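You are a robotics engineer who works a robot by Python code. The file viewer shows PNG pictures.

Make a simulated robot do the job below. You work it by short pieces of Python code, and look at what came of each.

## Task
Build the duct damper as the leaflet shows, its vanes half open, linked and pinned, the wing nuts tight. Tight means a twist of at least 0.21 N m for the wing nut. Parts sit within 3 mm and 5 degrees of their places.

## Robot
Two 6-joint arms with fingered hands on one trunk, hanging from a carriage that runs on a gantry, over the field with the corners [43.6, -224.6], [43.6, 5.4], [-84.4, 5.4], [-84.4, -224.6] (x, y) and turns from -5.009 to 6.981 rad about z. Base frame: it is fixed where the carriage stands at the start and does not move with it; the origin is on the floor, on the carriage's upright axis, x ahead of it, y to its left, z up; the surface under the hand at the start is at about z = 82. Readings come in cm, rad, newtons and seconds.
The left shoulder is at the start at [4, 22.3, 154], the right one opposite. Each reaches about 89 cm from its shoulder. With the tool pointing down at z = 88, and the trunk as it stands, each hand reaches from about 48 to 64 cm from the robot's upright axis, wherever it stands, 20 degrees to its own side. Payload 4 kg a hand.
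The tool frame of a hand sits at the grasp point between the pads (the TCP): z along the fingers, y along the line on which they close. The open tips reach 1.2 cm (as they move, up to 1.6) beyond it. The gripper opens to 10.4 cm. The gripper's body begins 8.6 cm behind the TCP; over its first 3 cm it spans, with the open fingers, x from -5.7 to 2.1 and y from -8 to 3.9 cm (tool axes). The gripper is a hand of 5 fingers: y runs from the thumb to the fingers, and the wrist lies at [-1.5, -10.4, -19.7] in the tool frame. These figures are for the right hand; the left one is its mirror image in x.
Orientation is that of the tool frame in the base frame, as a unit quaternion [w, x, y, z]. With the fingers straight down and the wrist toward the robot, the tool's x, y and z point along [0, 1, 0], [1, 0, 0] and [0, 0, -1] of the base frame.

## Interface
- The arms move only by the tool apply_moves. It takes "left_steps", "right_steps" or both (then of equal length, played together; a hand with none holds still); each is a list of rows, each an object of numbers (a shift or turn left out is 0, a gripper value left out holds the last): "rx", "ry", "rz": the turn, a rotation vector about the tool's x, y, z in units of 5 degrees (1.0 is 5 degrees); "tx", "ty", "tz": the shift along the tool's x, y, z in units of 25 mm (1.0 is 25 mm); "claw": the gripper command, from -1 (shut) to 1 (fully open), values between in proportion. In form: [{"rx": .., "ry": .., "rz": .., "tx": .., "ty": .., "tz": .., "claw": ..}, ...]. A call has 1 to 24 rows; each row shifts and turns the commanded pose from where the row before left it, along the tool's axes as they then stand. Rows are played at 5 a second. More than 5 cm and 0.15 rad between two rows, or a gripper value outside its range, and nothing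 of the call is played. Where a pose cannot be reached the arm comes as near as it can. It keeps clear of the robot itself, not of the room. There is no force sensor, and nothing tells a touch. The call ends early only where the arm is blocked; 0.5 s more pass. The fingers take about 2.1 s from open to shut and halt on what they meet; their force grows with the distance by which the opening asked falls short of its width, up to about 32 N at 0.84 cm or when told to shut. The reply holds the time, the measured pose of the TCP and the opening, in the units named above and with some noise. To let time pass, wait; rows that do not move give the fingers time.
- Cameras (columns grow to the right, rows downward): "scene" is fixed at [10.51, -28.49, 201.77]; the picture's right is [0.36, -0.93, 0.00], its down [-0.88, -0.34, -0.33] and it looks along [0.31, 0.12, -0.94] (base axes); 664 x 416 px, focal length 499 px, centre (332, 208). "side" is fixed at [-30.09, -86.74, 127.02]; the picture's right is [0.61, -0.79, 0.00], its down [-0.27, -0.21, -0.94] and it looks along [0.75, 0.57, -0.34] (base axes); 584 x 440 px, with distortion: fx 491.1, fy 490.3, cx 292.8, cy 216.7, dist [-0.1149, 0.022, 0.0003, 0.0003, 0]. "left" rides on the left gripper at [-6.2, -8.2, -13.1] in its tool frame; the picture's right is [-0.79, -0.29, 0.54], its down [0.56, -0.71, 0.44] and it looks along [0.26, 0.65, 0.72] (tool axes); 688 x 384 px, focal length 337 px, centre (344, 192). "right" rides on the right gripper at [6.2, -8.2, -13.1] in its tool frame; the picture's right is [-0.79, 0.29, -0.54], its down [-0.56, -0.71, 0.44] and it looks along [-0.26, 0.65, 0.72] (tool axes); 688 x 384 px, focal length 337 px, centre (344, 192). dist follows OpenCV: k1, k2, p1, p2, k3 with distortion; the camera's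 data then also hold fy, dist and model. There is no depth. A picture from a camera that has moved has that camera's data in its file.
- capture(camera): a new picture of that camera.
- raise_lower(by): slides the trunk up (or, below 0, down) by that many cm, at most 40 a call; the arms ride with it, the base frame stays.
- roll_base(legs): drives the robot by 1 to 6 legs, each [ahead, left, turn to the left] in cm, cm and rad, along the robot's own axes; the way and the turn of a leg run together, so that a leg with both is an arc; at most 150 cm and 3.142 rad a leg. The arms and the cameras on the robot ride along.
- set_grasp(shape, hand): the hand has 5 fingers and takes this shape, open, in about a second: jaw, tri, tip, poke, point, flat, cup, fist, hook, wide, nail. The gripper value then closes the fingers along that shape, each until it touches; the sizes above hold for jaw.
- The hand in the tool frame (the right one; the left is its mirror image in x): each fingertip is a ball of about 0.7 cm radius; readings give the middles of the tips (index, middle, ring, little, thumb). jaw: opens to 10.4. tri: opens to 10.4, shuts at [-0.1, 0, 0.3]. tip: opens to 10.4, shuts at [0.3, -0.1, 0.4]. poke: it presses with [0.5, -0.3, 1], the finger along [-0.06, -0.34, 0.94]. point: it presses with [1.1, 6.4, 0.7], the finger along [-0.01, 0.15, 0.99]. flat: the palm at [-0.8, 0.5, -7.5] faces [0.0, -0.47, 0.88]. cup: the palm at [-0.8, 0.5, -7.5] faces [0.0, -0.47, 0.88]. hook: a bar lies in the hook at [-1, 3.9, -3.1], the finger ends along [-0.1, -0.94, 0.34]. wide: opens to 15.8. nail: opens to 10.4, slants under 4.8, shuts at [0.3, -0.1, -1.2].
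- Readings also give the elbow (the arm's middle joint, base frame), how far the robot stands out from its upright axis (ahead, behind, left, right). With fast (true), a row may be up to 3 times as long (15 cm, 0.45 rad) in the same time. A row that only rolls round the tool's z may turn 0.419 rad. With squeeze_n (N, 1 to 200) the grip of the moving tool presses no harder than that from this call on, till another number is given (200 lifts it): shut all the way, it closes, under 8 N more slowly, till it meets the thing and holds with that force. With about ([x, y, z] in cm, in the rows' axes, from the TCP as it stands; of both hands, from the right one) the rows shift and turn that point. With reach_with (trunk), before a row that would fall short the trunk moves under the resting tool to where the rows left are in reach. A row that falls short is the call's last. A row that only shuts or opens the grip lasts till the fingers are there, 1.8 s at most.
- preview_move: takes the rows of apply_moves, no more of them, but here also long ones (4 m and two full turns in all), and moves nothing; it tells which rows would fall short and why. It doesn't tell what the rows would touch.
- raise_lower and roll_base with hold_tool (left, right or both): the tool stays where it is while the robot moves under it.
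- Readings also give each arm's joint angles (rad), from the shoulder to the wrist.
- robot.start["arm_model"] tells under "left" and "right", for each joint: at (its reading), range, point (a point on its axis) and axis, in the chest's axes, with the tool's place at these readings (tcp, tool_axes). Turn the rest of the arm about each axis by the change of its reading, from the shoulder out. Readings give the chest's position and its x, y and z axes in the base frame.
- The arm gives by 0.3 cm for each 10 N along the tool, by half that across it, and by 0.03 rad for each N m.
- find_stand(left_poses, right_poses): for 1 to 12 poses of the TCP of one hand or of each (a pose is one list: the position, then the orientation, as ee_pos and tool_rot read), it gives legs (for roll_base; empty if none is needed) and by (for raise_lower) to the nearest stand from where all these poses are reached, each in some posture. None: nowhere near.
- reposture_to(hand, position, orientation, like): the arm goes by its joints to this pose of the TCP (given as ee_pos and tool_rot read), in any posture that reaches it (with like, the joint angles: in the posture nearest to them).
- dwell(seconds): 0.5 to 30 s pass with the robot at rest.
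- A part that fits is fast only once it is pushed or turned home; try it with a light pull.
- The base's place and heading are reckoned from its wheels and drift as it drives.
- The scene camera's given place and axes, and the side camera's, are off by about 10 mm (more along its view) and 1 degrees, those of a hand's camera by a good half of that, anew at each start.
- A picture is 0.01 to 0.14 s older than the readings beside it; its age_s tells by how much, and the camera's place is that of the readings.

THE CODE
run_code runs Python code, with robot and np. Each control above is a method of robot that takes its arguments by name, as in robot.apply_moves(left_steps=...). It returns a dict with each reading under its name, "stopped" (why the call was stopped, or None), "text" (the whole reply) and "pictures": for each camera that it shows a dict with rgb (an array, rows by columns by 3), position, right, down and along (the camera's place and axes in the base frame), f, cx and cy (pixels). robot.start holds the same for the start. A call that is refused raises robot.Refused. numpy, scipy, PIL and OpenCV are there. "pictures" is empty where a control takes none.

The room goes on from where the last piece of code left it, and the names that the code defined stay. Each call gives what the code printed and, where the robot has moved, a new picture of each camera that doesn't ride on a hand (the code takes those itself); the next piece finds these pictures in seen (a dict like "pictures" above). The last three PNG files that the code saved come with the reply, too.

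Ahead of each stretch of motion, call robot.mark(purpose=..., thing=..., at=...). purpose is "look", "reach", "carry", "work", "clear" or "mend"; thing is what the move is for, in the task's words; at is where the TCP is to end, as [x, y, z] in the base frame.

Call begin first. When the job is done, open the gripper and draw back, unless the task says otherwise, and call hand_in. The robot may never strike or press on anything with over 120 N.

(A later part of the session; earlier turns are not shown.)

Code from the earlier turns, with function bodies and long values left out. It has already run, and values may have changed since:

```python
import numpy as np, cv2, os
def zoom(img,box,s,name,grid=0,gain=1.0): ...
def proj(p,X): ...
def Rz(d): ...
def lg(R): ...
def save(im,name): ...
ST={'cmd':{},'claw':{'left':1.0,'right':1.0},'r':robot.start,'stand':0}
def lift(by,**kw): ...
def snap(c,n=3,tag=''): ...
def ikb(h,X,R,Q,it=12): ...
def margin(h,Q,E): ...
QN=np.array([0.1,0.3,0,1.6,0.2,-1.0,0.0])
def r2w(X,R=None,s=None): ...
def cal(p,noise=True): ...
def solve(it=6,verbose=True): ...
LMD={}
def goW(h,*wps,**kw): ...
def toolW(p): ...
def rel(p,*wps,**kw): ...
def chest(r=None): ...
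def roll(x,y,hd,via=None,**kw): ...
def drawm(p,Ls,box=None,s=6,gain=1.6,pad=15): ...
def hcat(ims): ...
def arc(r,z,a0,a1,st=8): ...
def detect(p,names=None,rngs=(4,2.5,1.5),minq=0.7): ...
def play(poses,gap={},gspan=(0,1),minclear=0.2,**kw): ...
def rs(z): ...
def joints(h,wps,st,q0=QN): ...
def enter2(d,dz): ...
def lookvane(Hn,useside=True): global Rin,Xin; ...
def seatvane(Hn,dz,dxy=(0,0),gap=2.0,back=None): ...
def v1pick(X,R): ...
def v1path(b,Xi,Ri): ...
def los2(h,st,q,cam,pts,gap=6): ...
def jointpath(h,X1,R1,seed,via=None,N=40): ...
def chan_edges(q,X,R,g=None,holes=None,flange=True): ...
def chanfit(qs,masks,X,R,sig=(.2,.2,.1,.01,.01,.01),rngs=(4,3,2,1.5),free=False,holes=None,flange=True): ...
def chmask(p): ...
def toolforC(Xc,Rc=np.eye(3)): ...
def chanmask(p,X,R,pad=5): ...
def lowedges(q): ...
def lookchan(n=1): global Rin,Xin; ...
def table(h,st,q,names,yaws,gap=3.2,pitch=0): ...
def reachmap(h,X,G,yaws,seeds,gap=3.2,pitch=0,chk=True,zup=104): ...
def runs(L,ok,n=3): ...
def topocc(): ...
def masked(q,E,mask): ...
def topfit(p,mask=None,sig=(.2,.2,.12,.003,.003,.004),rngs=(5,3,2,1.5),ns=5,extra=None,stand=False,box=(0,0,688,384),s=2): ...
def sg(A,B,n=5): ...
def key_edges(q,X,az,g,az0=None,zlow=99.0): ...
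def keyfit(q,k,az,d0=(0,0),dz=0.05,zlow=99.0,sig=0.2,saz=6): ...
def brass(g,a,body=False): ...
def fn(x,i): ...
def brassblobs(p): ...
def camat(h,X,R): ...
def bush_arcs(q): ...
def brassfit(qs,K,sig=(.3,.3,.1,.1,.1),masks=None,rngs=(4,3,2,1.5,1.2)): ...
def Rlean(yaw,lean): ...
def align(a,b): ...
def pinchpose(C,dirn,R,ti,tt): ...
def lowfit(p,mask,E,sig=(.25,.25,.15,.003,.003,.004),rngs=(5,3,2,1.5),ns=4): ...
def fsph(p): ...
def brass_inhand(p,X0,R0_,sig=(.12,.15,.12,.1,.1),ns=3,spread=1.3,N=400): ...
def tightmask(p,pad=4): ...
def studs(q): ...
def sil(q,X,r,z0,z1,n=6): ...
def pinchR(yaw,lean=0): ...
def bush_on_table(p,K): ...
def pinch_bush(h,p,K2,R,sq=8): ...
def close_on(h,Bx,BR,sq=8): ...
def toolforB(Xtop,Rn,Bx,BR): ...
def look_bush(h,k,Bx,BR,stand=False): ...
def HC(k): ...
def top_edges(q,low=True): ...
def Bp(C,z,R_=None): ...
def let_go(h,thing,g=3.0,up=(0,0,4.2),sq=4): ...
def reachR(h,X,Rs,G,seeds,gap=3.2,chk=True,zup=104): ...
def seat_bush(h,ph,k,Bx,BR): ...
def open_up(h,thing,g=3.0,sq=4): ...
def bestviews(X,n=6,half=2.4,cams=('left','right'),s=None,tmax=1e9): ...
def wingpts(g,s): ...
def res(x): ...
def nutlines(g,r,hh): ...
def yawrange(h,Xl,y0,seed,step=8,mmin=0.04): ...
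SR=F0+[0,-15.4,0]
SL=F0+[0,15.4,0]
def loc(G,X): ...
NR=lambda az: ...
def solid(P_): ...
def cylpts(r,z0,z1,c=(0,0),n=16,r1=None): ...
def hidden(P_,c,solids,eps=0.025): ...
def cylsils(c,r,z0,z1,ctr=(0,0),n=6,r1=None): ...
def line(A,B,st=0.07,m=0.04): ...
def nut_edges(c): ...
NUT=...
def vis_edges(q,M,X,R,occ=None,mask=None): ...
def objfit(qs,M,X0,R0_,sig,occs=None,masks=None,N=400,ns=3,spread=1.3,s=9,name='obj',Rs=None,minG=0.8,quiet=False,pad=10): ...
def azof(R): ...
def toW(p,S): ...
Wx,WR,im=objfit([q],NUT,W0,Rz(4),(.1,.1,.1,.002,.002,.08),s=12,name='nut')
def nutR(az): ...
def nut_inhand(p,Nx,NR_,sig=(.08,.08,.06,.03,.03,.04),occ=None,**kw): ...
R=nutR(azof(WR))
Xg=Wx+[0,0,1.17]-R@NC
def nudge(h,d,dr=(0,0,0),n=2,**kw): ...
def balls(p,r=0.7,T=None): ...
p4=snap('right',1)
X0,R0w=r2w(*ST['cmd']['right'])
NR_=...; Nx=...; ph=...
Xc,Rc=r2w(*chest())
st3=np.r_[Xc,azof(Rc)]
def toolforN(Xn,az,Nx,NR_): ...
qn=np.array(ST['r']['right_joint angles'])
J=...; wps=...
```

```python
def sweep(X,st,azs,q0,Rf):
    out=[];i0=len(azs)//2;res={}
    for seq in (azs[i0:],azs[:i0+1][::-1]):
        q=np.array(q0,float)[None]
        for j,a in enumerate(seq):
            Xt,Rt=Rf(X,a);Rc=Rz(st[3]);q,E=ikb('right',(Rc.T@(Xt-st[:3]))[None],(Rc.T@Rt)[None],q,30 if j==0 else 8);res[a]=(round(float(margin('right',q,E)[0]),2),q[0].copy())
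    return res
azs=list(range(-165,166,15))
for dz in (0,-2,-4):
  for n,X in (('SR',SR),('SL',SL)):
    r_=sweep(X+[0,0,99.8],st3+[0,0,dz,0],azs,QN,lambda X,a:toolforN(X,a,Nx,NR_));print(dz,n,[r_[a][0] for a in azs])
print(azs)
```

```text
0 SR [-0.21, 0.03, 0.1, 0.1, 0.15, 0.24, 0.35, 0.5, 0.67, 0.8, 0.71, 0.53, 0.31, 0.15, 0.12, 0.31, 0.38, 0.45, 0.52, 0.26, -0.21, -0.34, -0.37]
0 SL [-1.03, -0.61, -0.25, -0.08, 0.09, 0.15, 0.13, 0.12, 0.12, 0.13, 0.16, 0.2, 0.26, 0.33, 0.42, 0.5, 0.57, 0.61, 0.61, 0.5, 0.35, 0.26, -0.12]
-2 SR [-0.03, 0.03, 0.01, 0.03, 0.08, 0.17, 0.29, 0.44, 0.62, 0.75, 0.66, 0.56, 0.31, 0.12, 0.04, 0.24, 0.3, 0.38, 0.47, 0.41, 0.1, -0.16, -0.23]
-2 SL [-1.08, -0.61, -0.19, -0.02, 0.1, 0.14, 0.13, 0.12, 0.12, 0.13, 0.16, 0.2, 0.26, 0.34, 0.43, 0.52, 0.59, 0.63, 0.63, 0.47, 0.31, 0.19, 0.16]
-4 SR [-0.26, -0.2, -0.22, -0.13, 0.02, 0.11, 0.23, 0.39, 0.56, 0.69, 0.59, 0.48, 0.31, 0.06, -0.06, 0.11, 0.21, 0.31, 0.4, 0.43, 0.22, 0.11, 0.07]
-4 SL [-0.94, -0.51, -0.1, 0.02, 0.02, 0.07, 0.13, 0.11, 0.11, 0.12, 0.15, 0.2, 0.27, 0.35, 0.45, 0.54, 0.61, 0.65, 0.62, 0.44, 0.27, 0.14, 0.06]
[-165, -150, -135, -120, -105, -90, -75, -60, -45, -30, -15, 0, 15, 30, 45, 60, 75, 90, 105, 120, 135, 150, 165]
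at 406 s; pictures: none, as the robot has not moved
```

```python
src='''
def stud_edges(c): return cylsils(c,0.3,0.15,1.2,n=9)+[arc(0.2,1.4,0,340,20),arc(0.3,1.28,np.degrees(np.arctan2(c[1],c[0]))-80,np.degrees(np.arctan2(c[1],c[0]))+80,16)]
STUD=dict(edges=stud_edges,solids=[solid(cylpts(0.3,0,1.28))],c=np.array([0,0,1.]))
def nutsph(X,R): return np.array([np.r_[X+R@np.array(v[:3]),v[3]] for v in[(0,0,.42,.85),(1.15,0,1.1,.55),(-1.15,0,1.1,.55),(1.3,0,1.5,.35),(-1.3,0,1.5,.35)]])
def look_nut(h,S_,Nx,NR_,sig=(.05,.05,.05,.04,.04,.04)):
    ph=snap(h,2);Nx,NR_,im=nut_inhand(ph,Nx,NR_,sig=sig,N=150,ns=2)
    im2=topfit(ph,tightmask(ph,7),extra=studs);Xw,Rw=toolW(ph);Wn=Xw+Rw@Nx;Rn=Rw@NR_
    print('gap',ST['r'][h+'_finger_gap'],'nut bottom',Wn-S_,'axis',Rn[:,2],'az %.1f'%azof(Rn));save(im2,'a.png');save(im,'b.png');return ph,Nx,NR_
'''
open('lib20.py','a').write(src);exec(compile(src,'lib20c.py','exec'))
Xt,Rt=toolforN(SR+[0,0,101.7],112,Nx,NR_)
rel(ph,(Xt+[-1.2,1.2,1.6],toolforN(SR,105,Nx,NR_)[1]),(Xt,Rt),v=3)
ph,Nx,NR_=look_nut('right',SR,Nx,NR_)
sd_=snap('side',4);sc=snap('scene',3);Xw,Rw=toolW(ph);Wn=Xw+Rw@Nx;Rn=Rw@NR_;qsd=cal(sd_)
save(hcat([drawm(qsd,[L@Rn.T+Wn for L in vis_edges(qsd,NUT,Wn,Rn)]+sil(qsd,SR,.3,99,100.3),(290,175,325,215),16,1.3),zoom(sc['rgb'],(410,265,455,310),14,None,10,1.2)]),'c.png')
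```

```text
right t=407.9 pos [ 35.55 -41.29 102.87] err [-0.04 -0.15 -0.26] rot err(deg) [ 0.82  0.06 -0.83] gap 2.7 
nut moved [-0.05 -0.03 -0.01] [ 0.93  1.83 -0.84] sd [0.01 0.02 0.04] [0.47 0.54 0.48] q 0.67 [9.6 9.5]
tips in nut frame [array([ 2.01, -0.  ,  1.08]), array([-2.1 ,  0.05,  1.04])] line [array([2.23, 0.  , 1.13]), array([-2.33,  0.12,  0.97])]
cam nudge [-0.11  0.28 -0.09] [-0.05  0.11  0.13] sd [0.05 0.02 0.07] rms 0.37 q 0.61 [10.3 10.3 10.3  8.9  5.4]
gap 2.7 nut bottom [ -0.16   0.17 101.51] axis [0.03 0.02 1.  ] az 112.9
at 408 s; pictures: scene, side, a.png, b.png, c.png
```

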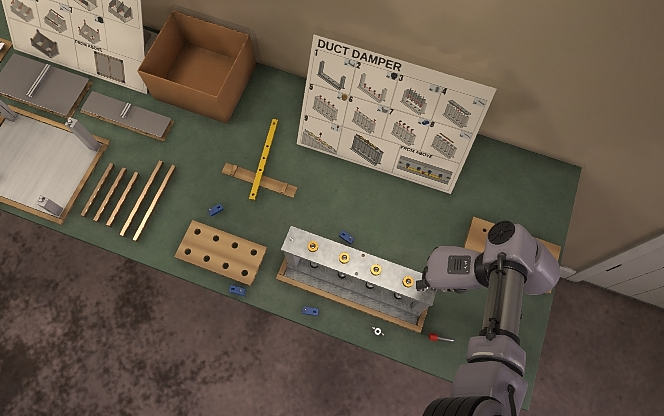

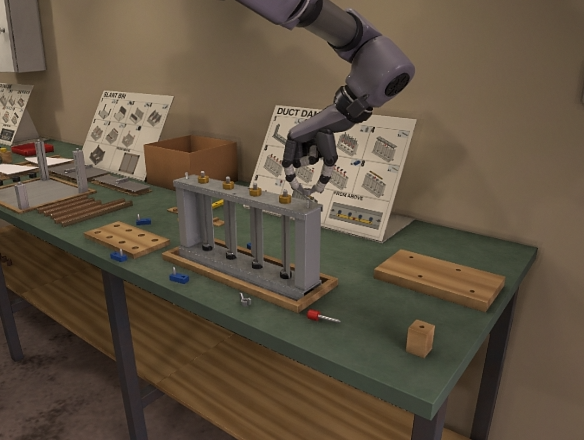

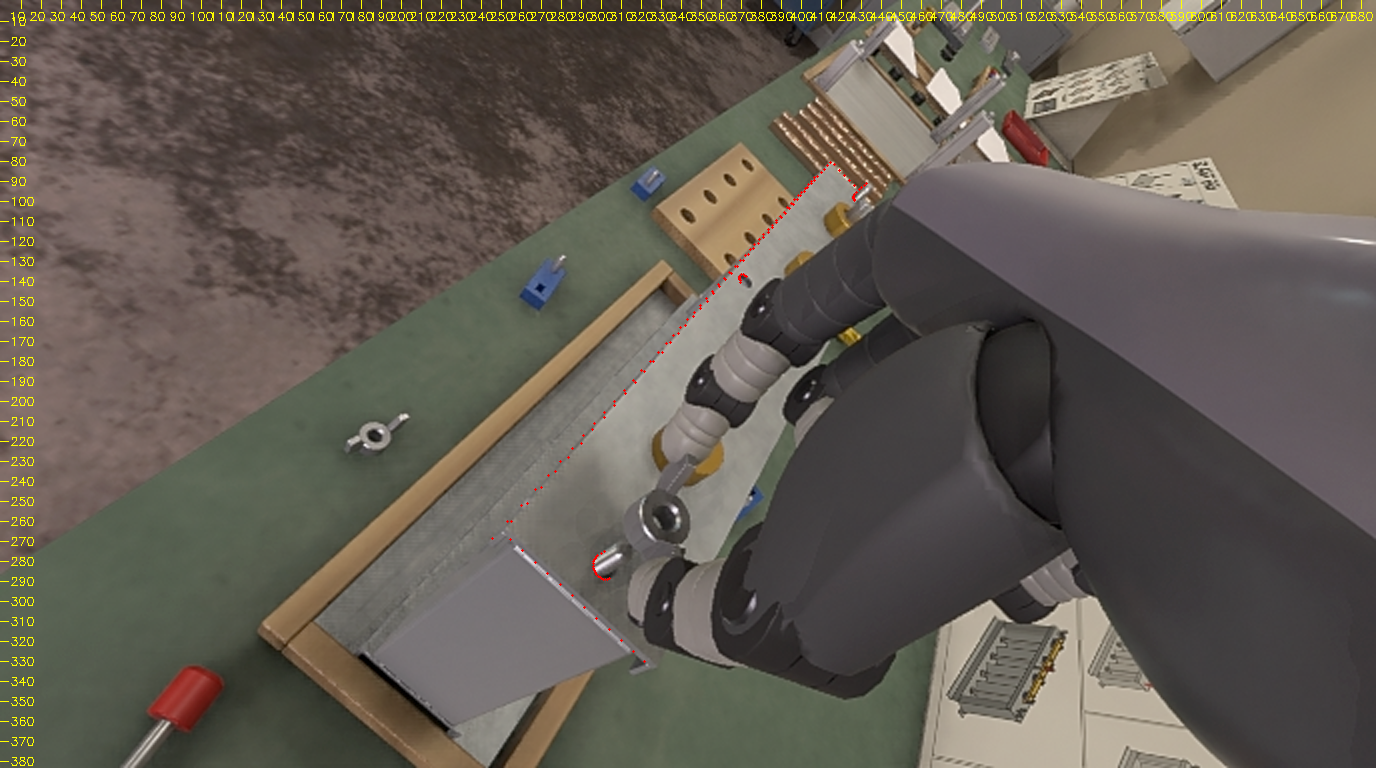

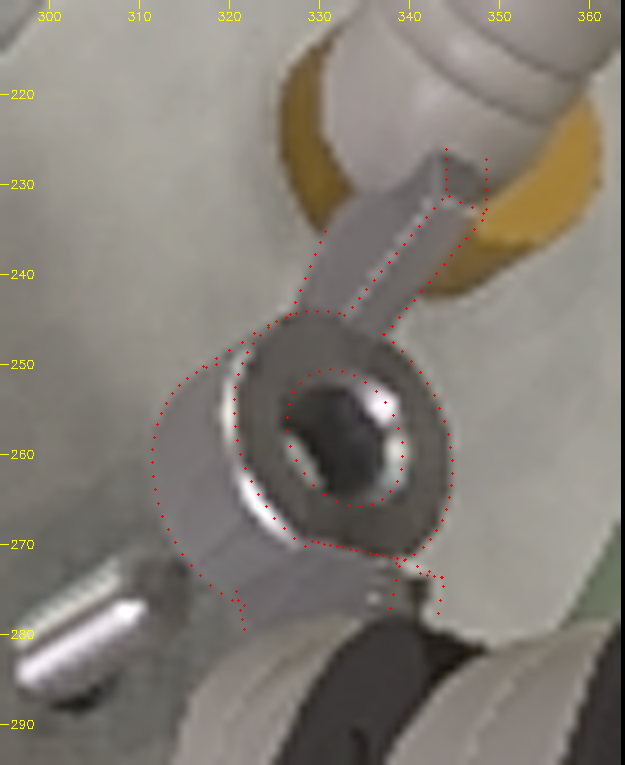

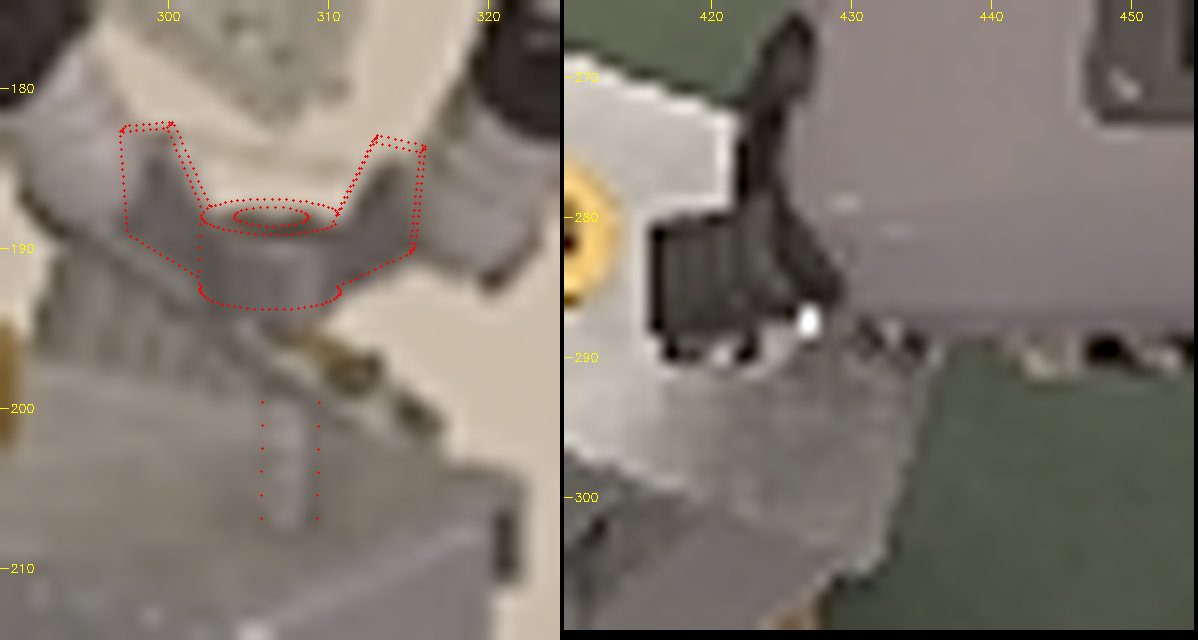

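```python
q=cal(ph);Sx,_,im=objfit([q],STUD,SR+[0,0,98.95],np.eye(3),(.08,.08,.01,.001,.001,.001),occs=[np.vstack([nutsph(Wn,Rn),toW(ph,fsph(ph))])],s=14,name='stud',minG=0.5);print(Sx-SR);save(im,'a.png')
print(NR_.round(3),Nx)
```

```text
stud moved [-0.01  0.   -0.  ] [ 0. -0.  0.] sd [0.01 0.02 0.01] [0.06 0.06 0.06] q 0.55 [9.6 9.6 9.2]
[-0.01  0.   98.95]
[[ 0.19  0.98 -0.04]
 [ 0.98 -0.18  0.07]
 [ 0.07 -0.06 -1.  ]] [ 0.38 -0.16  1.39]
at 408 s; pictures: a.png
```

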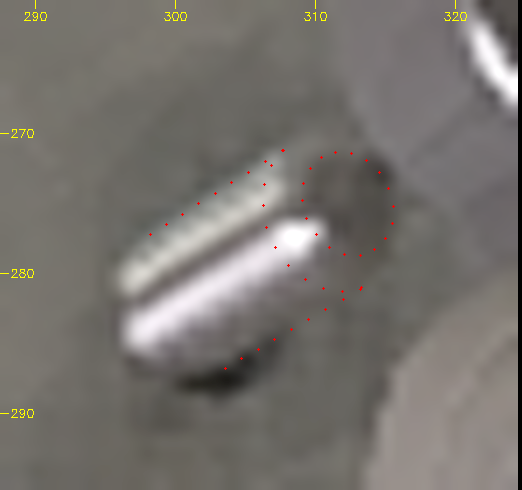

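```python
def side_nut(ph,Nx,NR_,S_,box=None):
    sd_=snap('side',4);qsd=cal(sd_);Xw,Rw=toolW(ph);Wn=Xw+Rw@Nx;Rn=Rw@NR_;u=proj(qsd,S_+[0,0,100.5]).astype(int);box=(u[0]-18,u[1]-18,u[0]+18,u[1]+16)
    return hcat([drawm(qsd,[L@Rn.T+Wn for L in vis_edges(qsd,NUT,Wn,Rn)]+sil(qsd,S_,.3,99,100.3),box,16,1.3),zoom(sd_['rgb'],box,16,None,10,1.3)])
rel(ph,toolforN(SR+[0,0,101.1],112,Nx,NR_),toolforN(SR+[0,0,100.55],112,Nx,NR_),n=4,minclear=-2)
ph,Nx,NR_=look_nut('right',SR,Nx,NR_);save(side_nut(ph,Nx,NR_,SR),'c.png')
```

```text
right t=409.2 pos [ 35.67 -41.52 102.  ] err [-0.04 -0.18 -0.18] rot err(deg) [ 0.5   0.14 -0.45] gap 2.7 
nut moved [ 0.   -0.01 -0.03] [0.39 1.33 0.  ] sd [0.01 0.02 0.04] [0.46 0.51 0.44] q 0.66 [9.5 9.5]
tips in nut frame [array([ 2.02, -0.01,  1.06]), array([-2.09,  0.04,  1.  ])] line [array([ 2.23, -0.01,  1.11]), array([-2.32,  0.11,  0.93])]
cam nudge [ 0.05  0.1  -0.06] [-0.05  0.07 -0.05] sd [0.05 0.03 0.08] rms 0.40 q 0.55 [10.1 10.1 10.1 10.1 10.1]
gap 2.7 nut bottom [ -0.06  -0.15 100.57] axis [0.02 0.02 1.  ] az 112.4
at 409 s; pictures: scene, side, a.png, b.png, c.png
```

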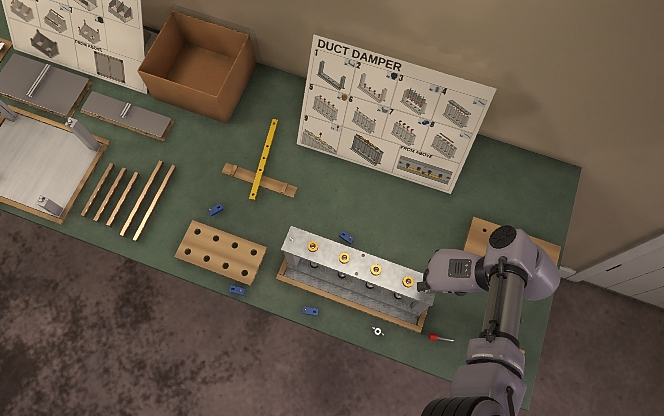

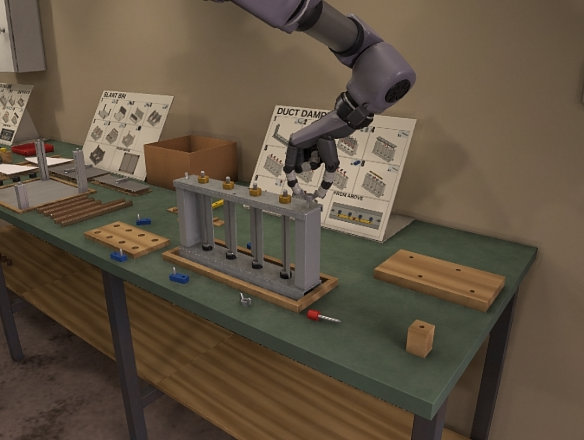

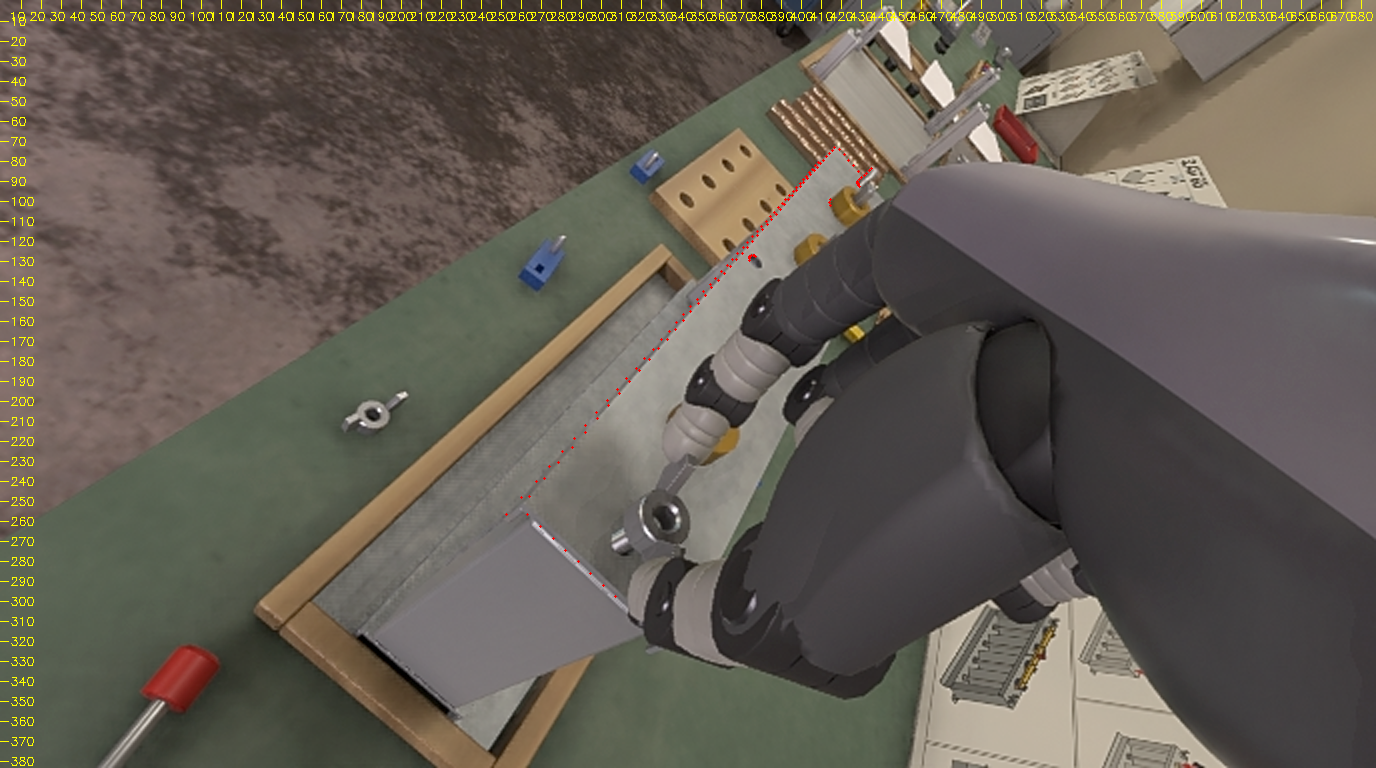

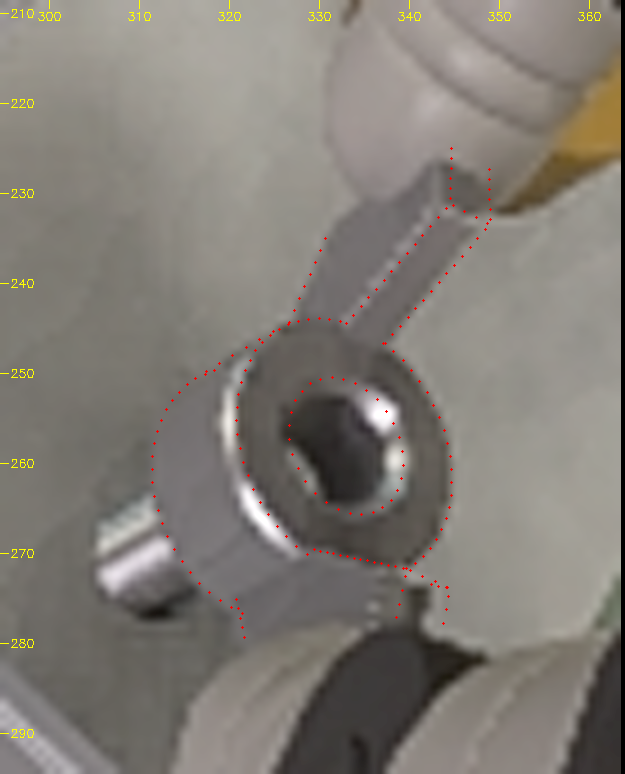

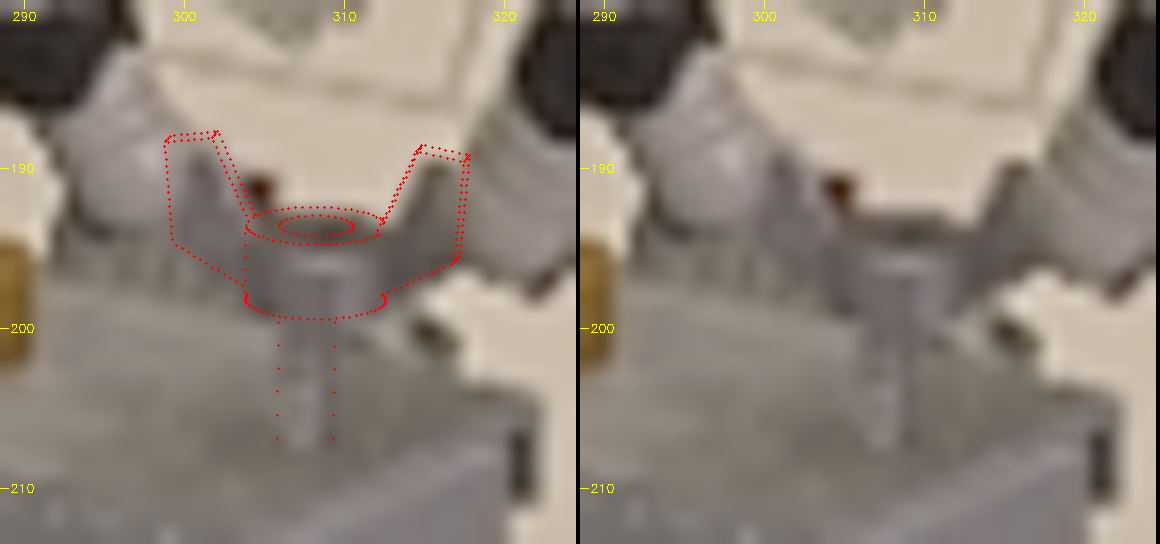

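```python
Nx0,NR0,_=nut_inhand(p4,R.T@(Wx-Xg)+[0,0.1,-0.05],R.T@WR,sig=(.1,.1,.08,.015,.015,.03))
print(Nx0,np.degrees(lg(NR0@NR_.T)))
Nx,NR_,im=nut_inhand(ph,Nx0,NR0,sig=(.05,.05,.03,.012,.012,.02));print(Nx)
Xw,Rw=toolW(ph);Wn=Xw+Rw@Nx;Rn=Rw@NR_;print(Wn-SR,Rn[:,2]);save(hcat([im,zoom(p4['rgb'],(295,209,364,295),9,None,10,1.4)]),'a.png');save(side_nut(ph,Nx,NR_,SR),'c.png')
```

```text
nut moved [ 0.03 -0.03 -0.07] [ 0.4  -0.29 -1.06] sd [0.02 0.03 0.05] [0.39 0.41 0.35] q 0.75 [9.4 9.4 9.4]
tips in nut frame [array([ 2.14, -0.08,  0.94]), array([-2.11, -0.05,  1.09])] line [array([ 2.21, -0.06,  1.07]), array([-2.35,  0.03,  1.03])]
[ 0.4  -0.12  1.39] [-2.48 -4.3   0.36]
nut moved [-0.05 -0.02 -0.  ] [0.82 1.21 0.5 ] sd [0.01 0.02 0.03] [0.35 0.39 0.35] q 0.66 [9.2 9.2 9.2]
tips in nut frame [array([2.02, 0.  , 1.04]), array([-2.09, -0.02,  1.07])] line [array([2.23, 0.01, 1.09]), array([-2.33,  0.06,  1.  ])]
[ 0.38 -0.15  1.39]
[ -0.03  -0.12 100.55] [-0.02 -0.02  1.  ]
at 409 s; pictures: a.png, c.png
```

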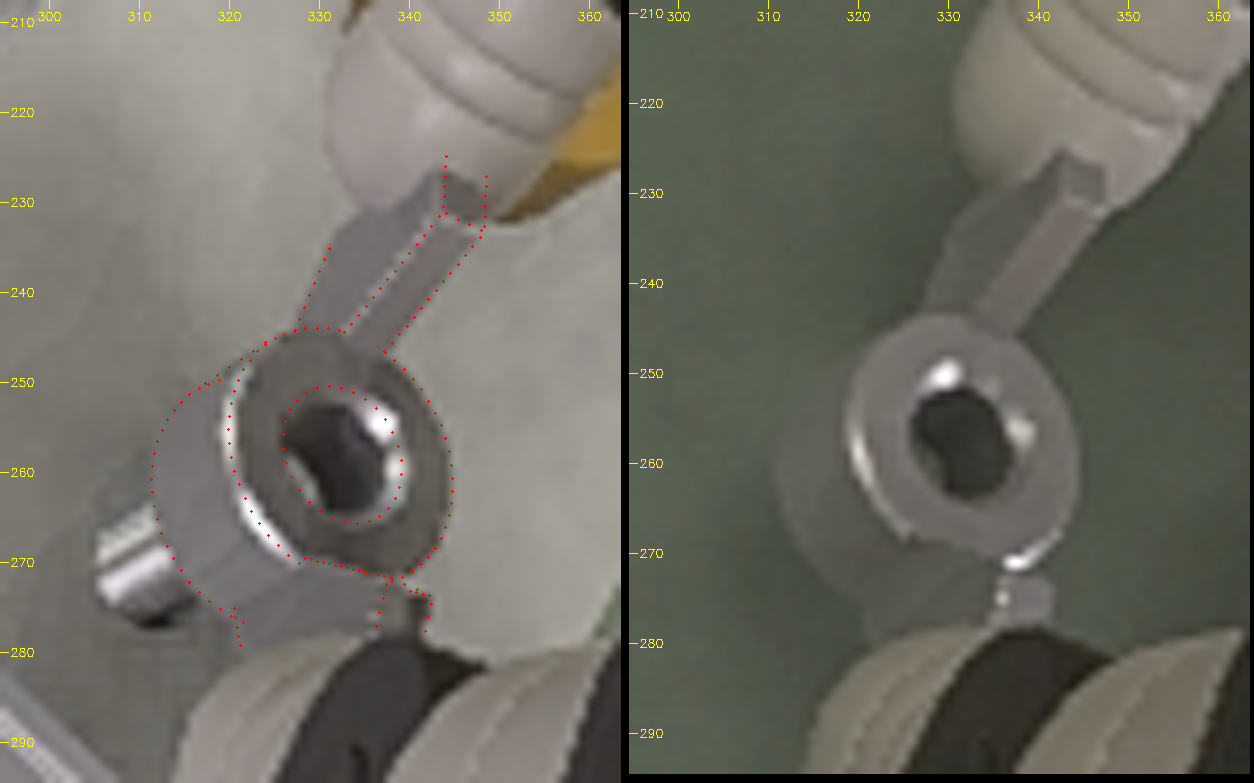

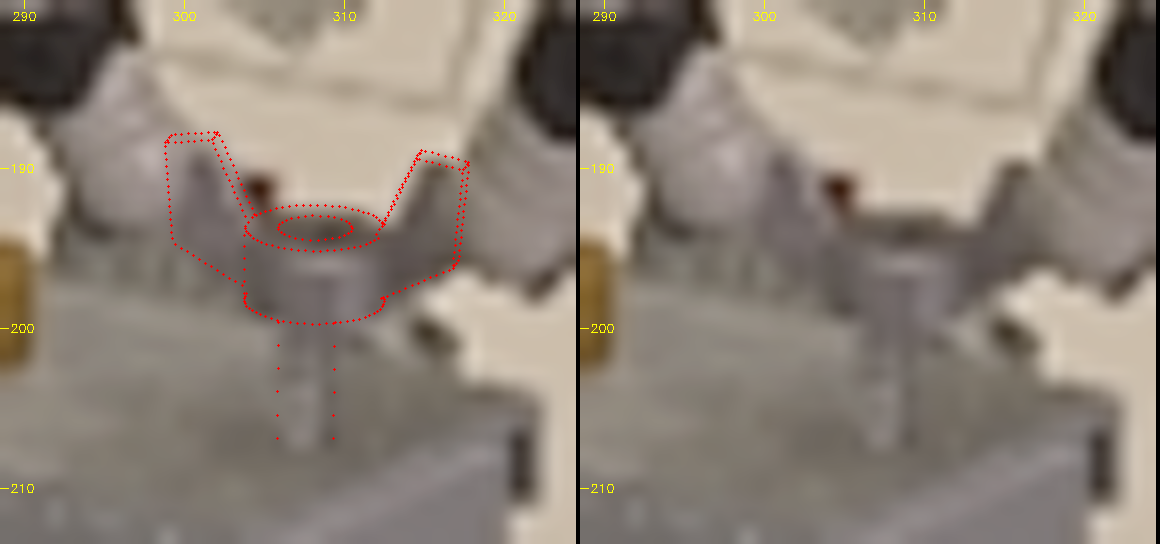

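```python
X,Rc_=ST['cmd']['right'];d=np.array([0.03,0.13,0])
play({'right':[(X+d,Rc_),(X+d+[0,0,-0.15],Rc_),(X+d+[0,0,-0.35],Rc_),(X+d+[0,0,-0.5],Rc_),(X+d+[0,0,-0.55],Rc_)]},minclear=-2)
Nxa,NRa=Nx.copy(),NR_.copy()
ph,Nx,NR_=look_nut('right',SR,Nxa,NRa,sig=(.06,.06,.08,.025,.025,.02));save(side_nut(ph,Nx,NR_,SR),'c.png')
```

```text
right t=410.3 pos [ 35.59 -41.44 101.51] err [-0.15 -0.23 -0.12] rot err(deg) [ 0.5   0.14 -0.45] gap 2.7 
nut moved [-0.01  0.    0.03] [ 1.19  2.04 -0.13] sd [0.02 0.03 0.05] [0.44 0.48 0.4 ] q 0.70 [9.8 9.8]
tips in nut frame [array([2.02, 0.01, 1.09]), array([-2.09,  0.01,  1.06])] line [array([2.23, 0.02, 1.15]), array([-2.33,  0.08,  0.99])]
cam nudge [ 0.14  0.29 -0.13] [-0.12  0.08  0.11] sd [0.05 0.03 0.08] rms 0.41 q 0.55 [9.9 9.9 9.9 9.8 9.8]
gap 2.7 nut bottom [ 0.06 -0.01 99.97] axis [0.01 0.01 1.  ] az 111.7
at 410 s; pictures: scene, side, a.png, b.png, c.png
```

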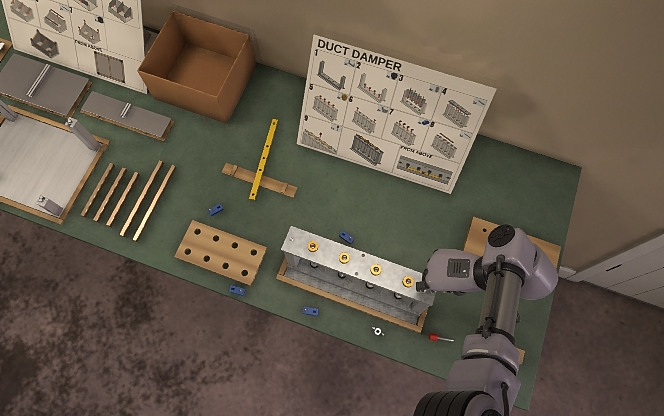

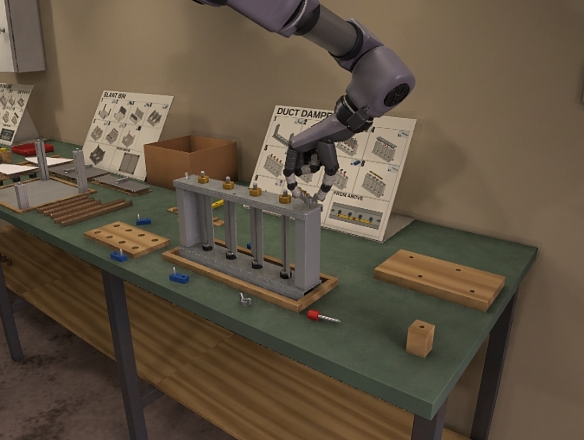

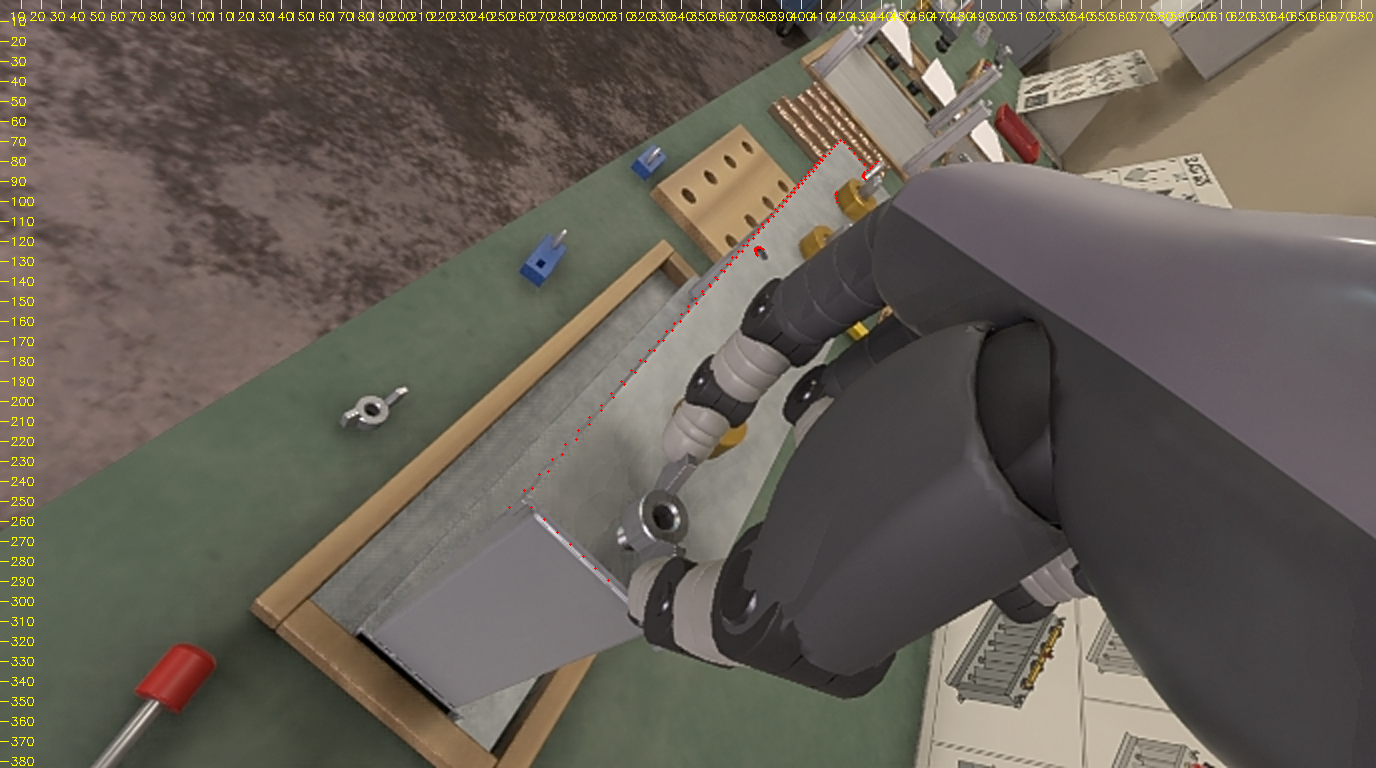

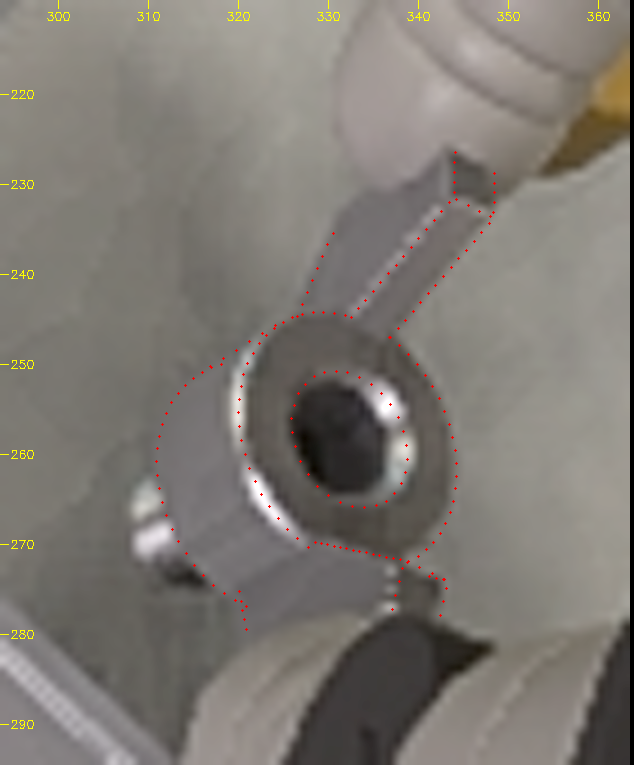

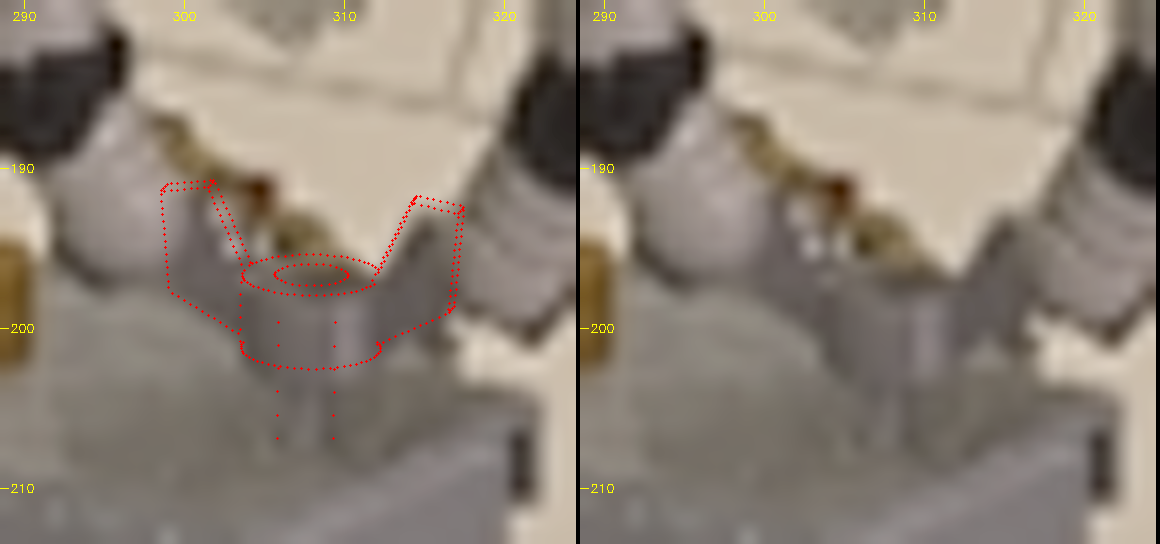

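```python
X,Rc_=ST['cmd']['right']
play({'right':[(X+[0,0,-0.15],Rc_),(X+[0,0,-0.3],Rc_)]},minclear=-2)
ph,Nx,NR_=look_nut('right',SR,Nxa,NRa,sig=(.06,.06,.1,.03,.03,.02));save(side_nut(ph,Nx,NR_,SR),'c.png')
```

```text
right t=411.0 pos [ 35.69 -41.39 101.22] err [-0.05 -0.18 -0.11] rot err(deg) [ 0.5   0.14 -0.45] gap 2.7 
nut moved [-0.03 -0.01 -0.01] [ 1.7   1.41 -0.95] sd [0.02 0.03 0.05] [0.47 0.52 0.43] q 0.66 [9. 9.]
tips in nut frame [array([ 2.03, -0.01,  1.08]), array([-2.07,  0.05,  1.01])] line [array([ 2.24, -0.  ,  1.14]), array([-2.31,  0.12,  0.93])]
cam nudge [-0.04  0.3  -0.05] [-0.01  0.09  0.11] sd [0.05 0.03 0.07] rms 0.38 q 0.63 [10.1 10.1 10.  10.  10. ]
gap 2.7 nut bottom [ 0.02  0.08 99.71] axis [-0.01  0.01  1.  ] az 112.4
at 411 s; pictures: scene, side, a.png, b.png, c.png
```

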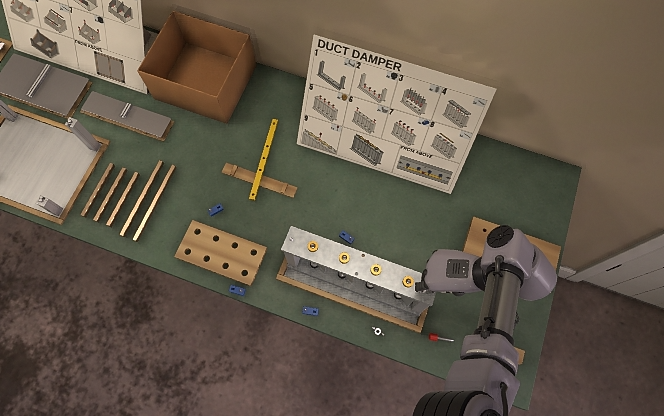

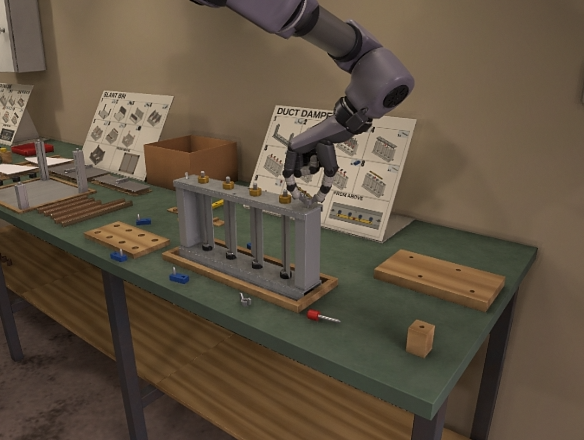

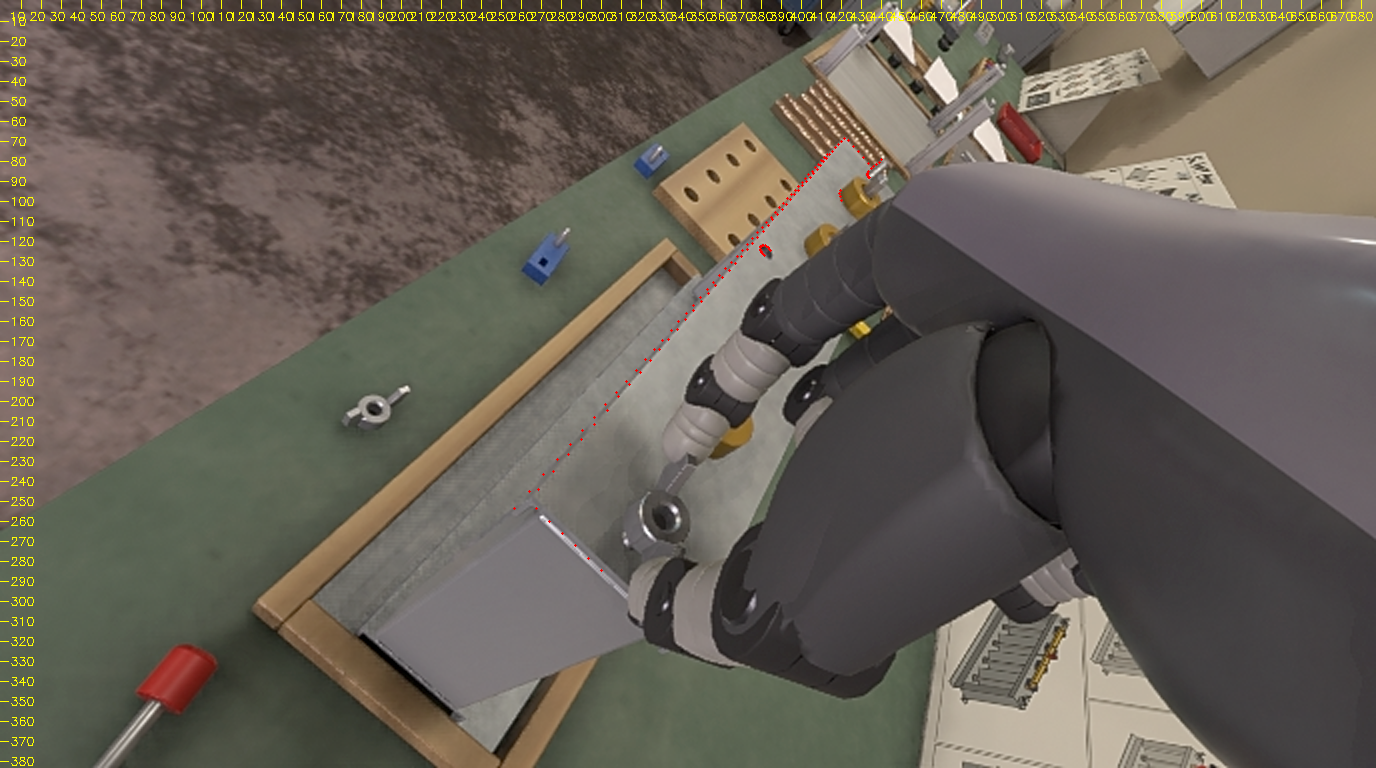

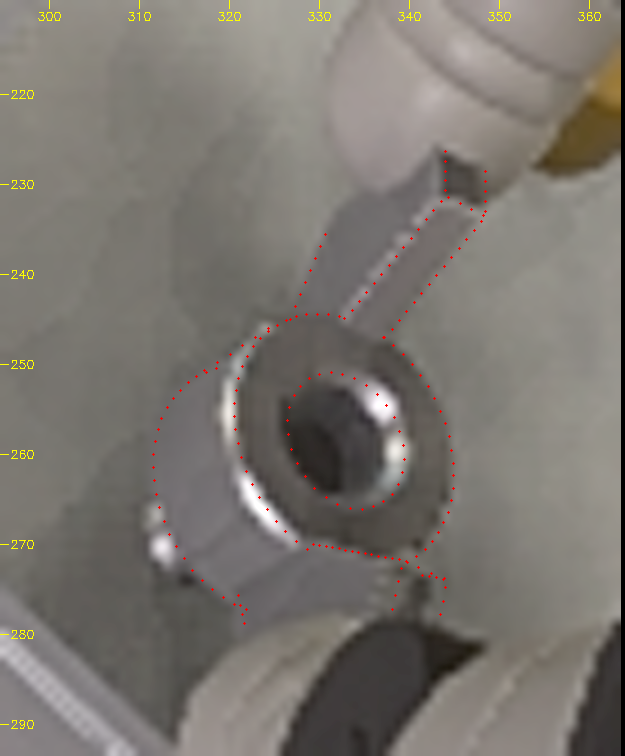

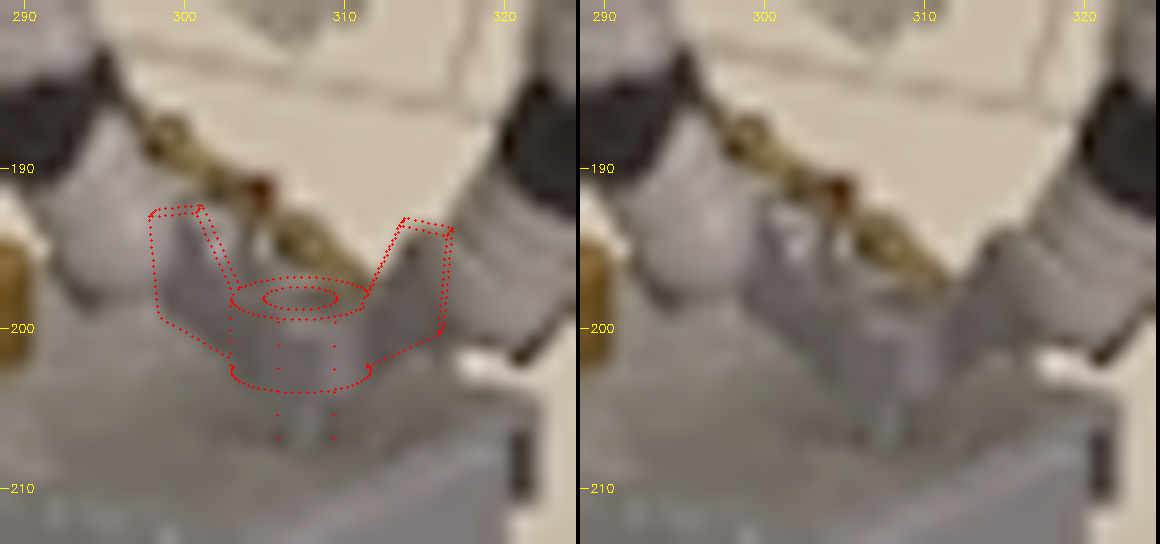

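```python
X,Rc_=ST['cmd']['right']
play({'right':[(X+[0,-0.03,-0.15],Rc_),(X+[0,-0.05,-0.3],Rc_),(X+[0,-0.05,-0.42],Rc_)]},minclear=-2)
ph,Nx,NR_=look_nut('right',SR,Nxa,NRa,sig=(.06,.06,.12,.03,.03,.02));save(side_nut(ph,Nx,NR_,SR),'c.png')
```

```text
right t=411.8 pos [ 35.62 -41.43 100.91] err [-0.12 -0.17  0.  ] rot err(deg) [ 0.6   0.26 -0.33] gap 2.7 
nut moved [-0.    0.02 -0.06] [2.37 2.36 0.6 ] sd [0.02 0.03 0.05] [0.42 0.45 0.37] q 0.63 [8.3 8.3]
tips in nut frame [array([2.03, 0.02, 1.07]), array([-2.1 , -0.04,  0.94])] line [array([2.21, 0.03, 1.1 ]), array([-2.34,  0.03,  0.86])]
cam nudge [-0.13 -0.02 -0.06] [-0.08  0.1   0.  ] sd [0.04 0.03 0.07] rms 0.36 q 0.58 [10.2 10.1 10.1 10.1 10.1]
gap 2.7 nut bottom [-0.01 -0.23 99.52] axis [0.01 0.03 1.  ] az 110.9
at 412 s; pictures: scene, side, a.png, b.png, c.png
```

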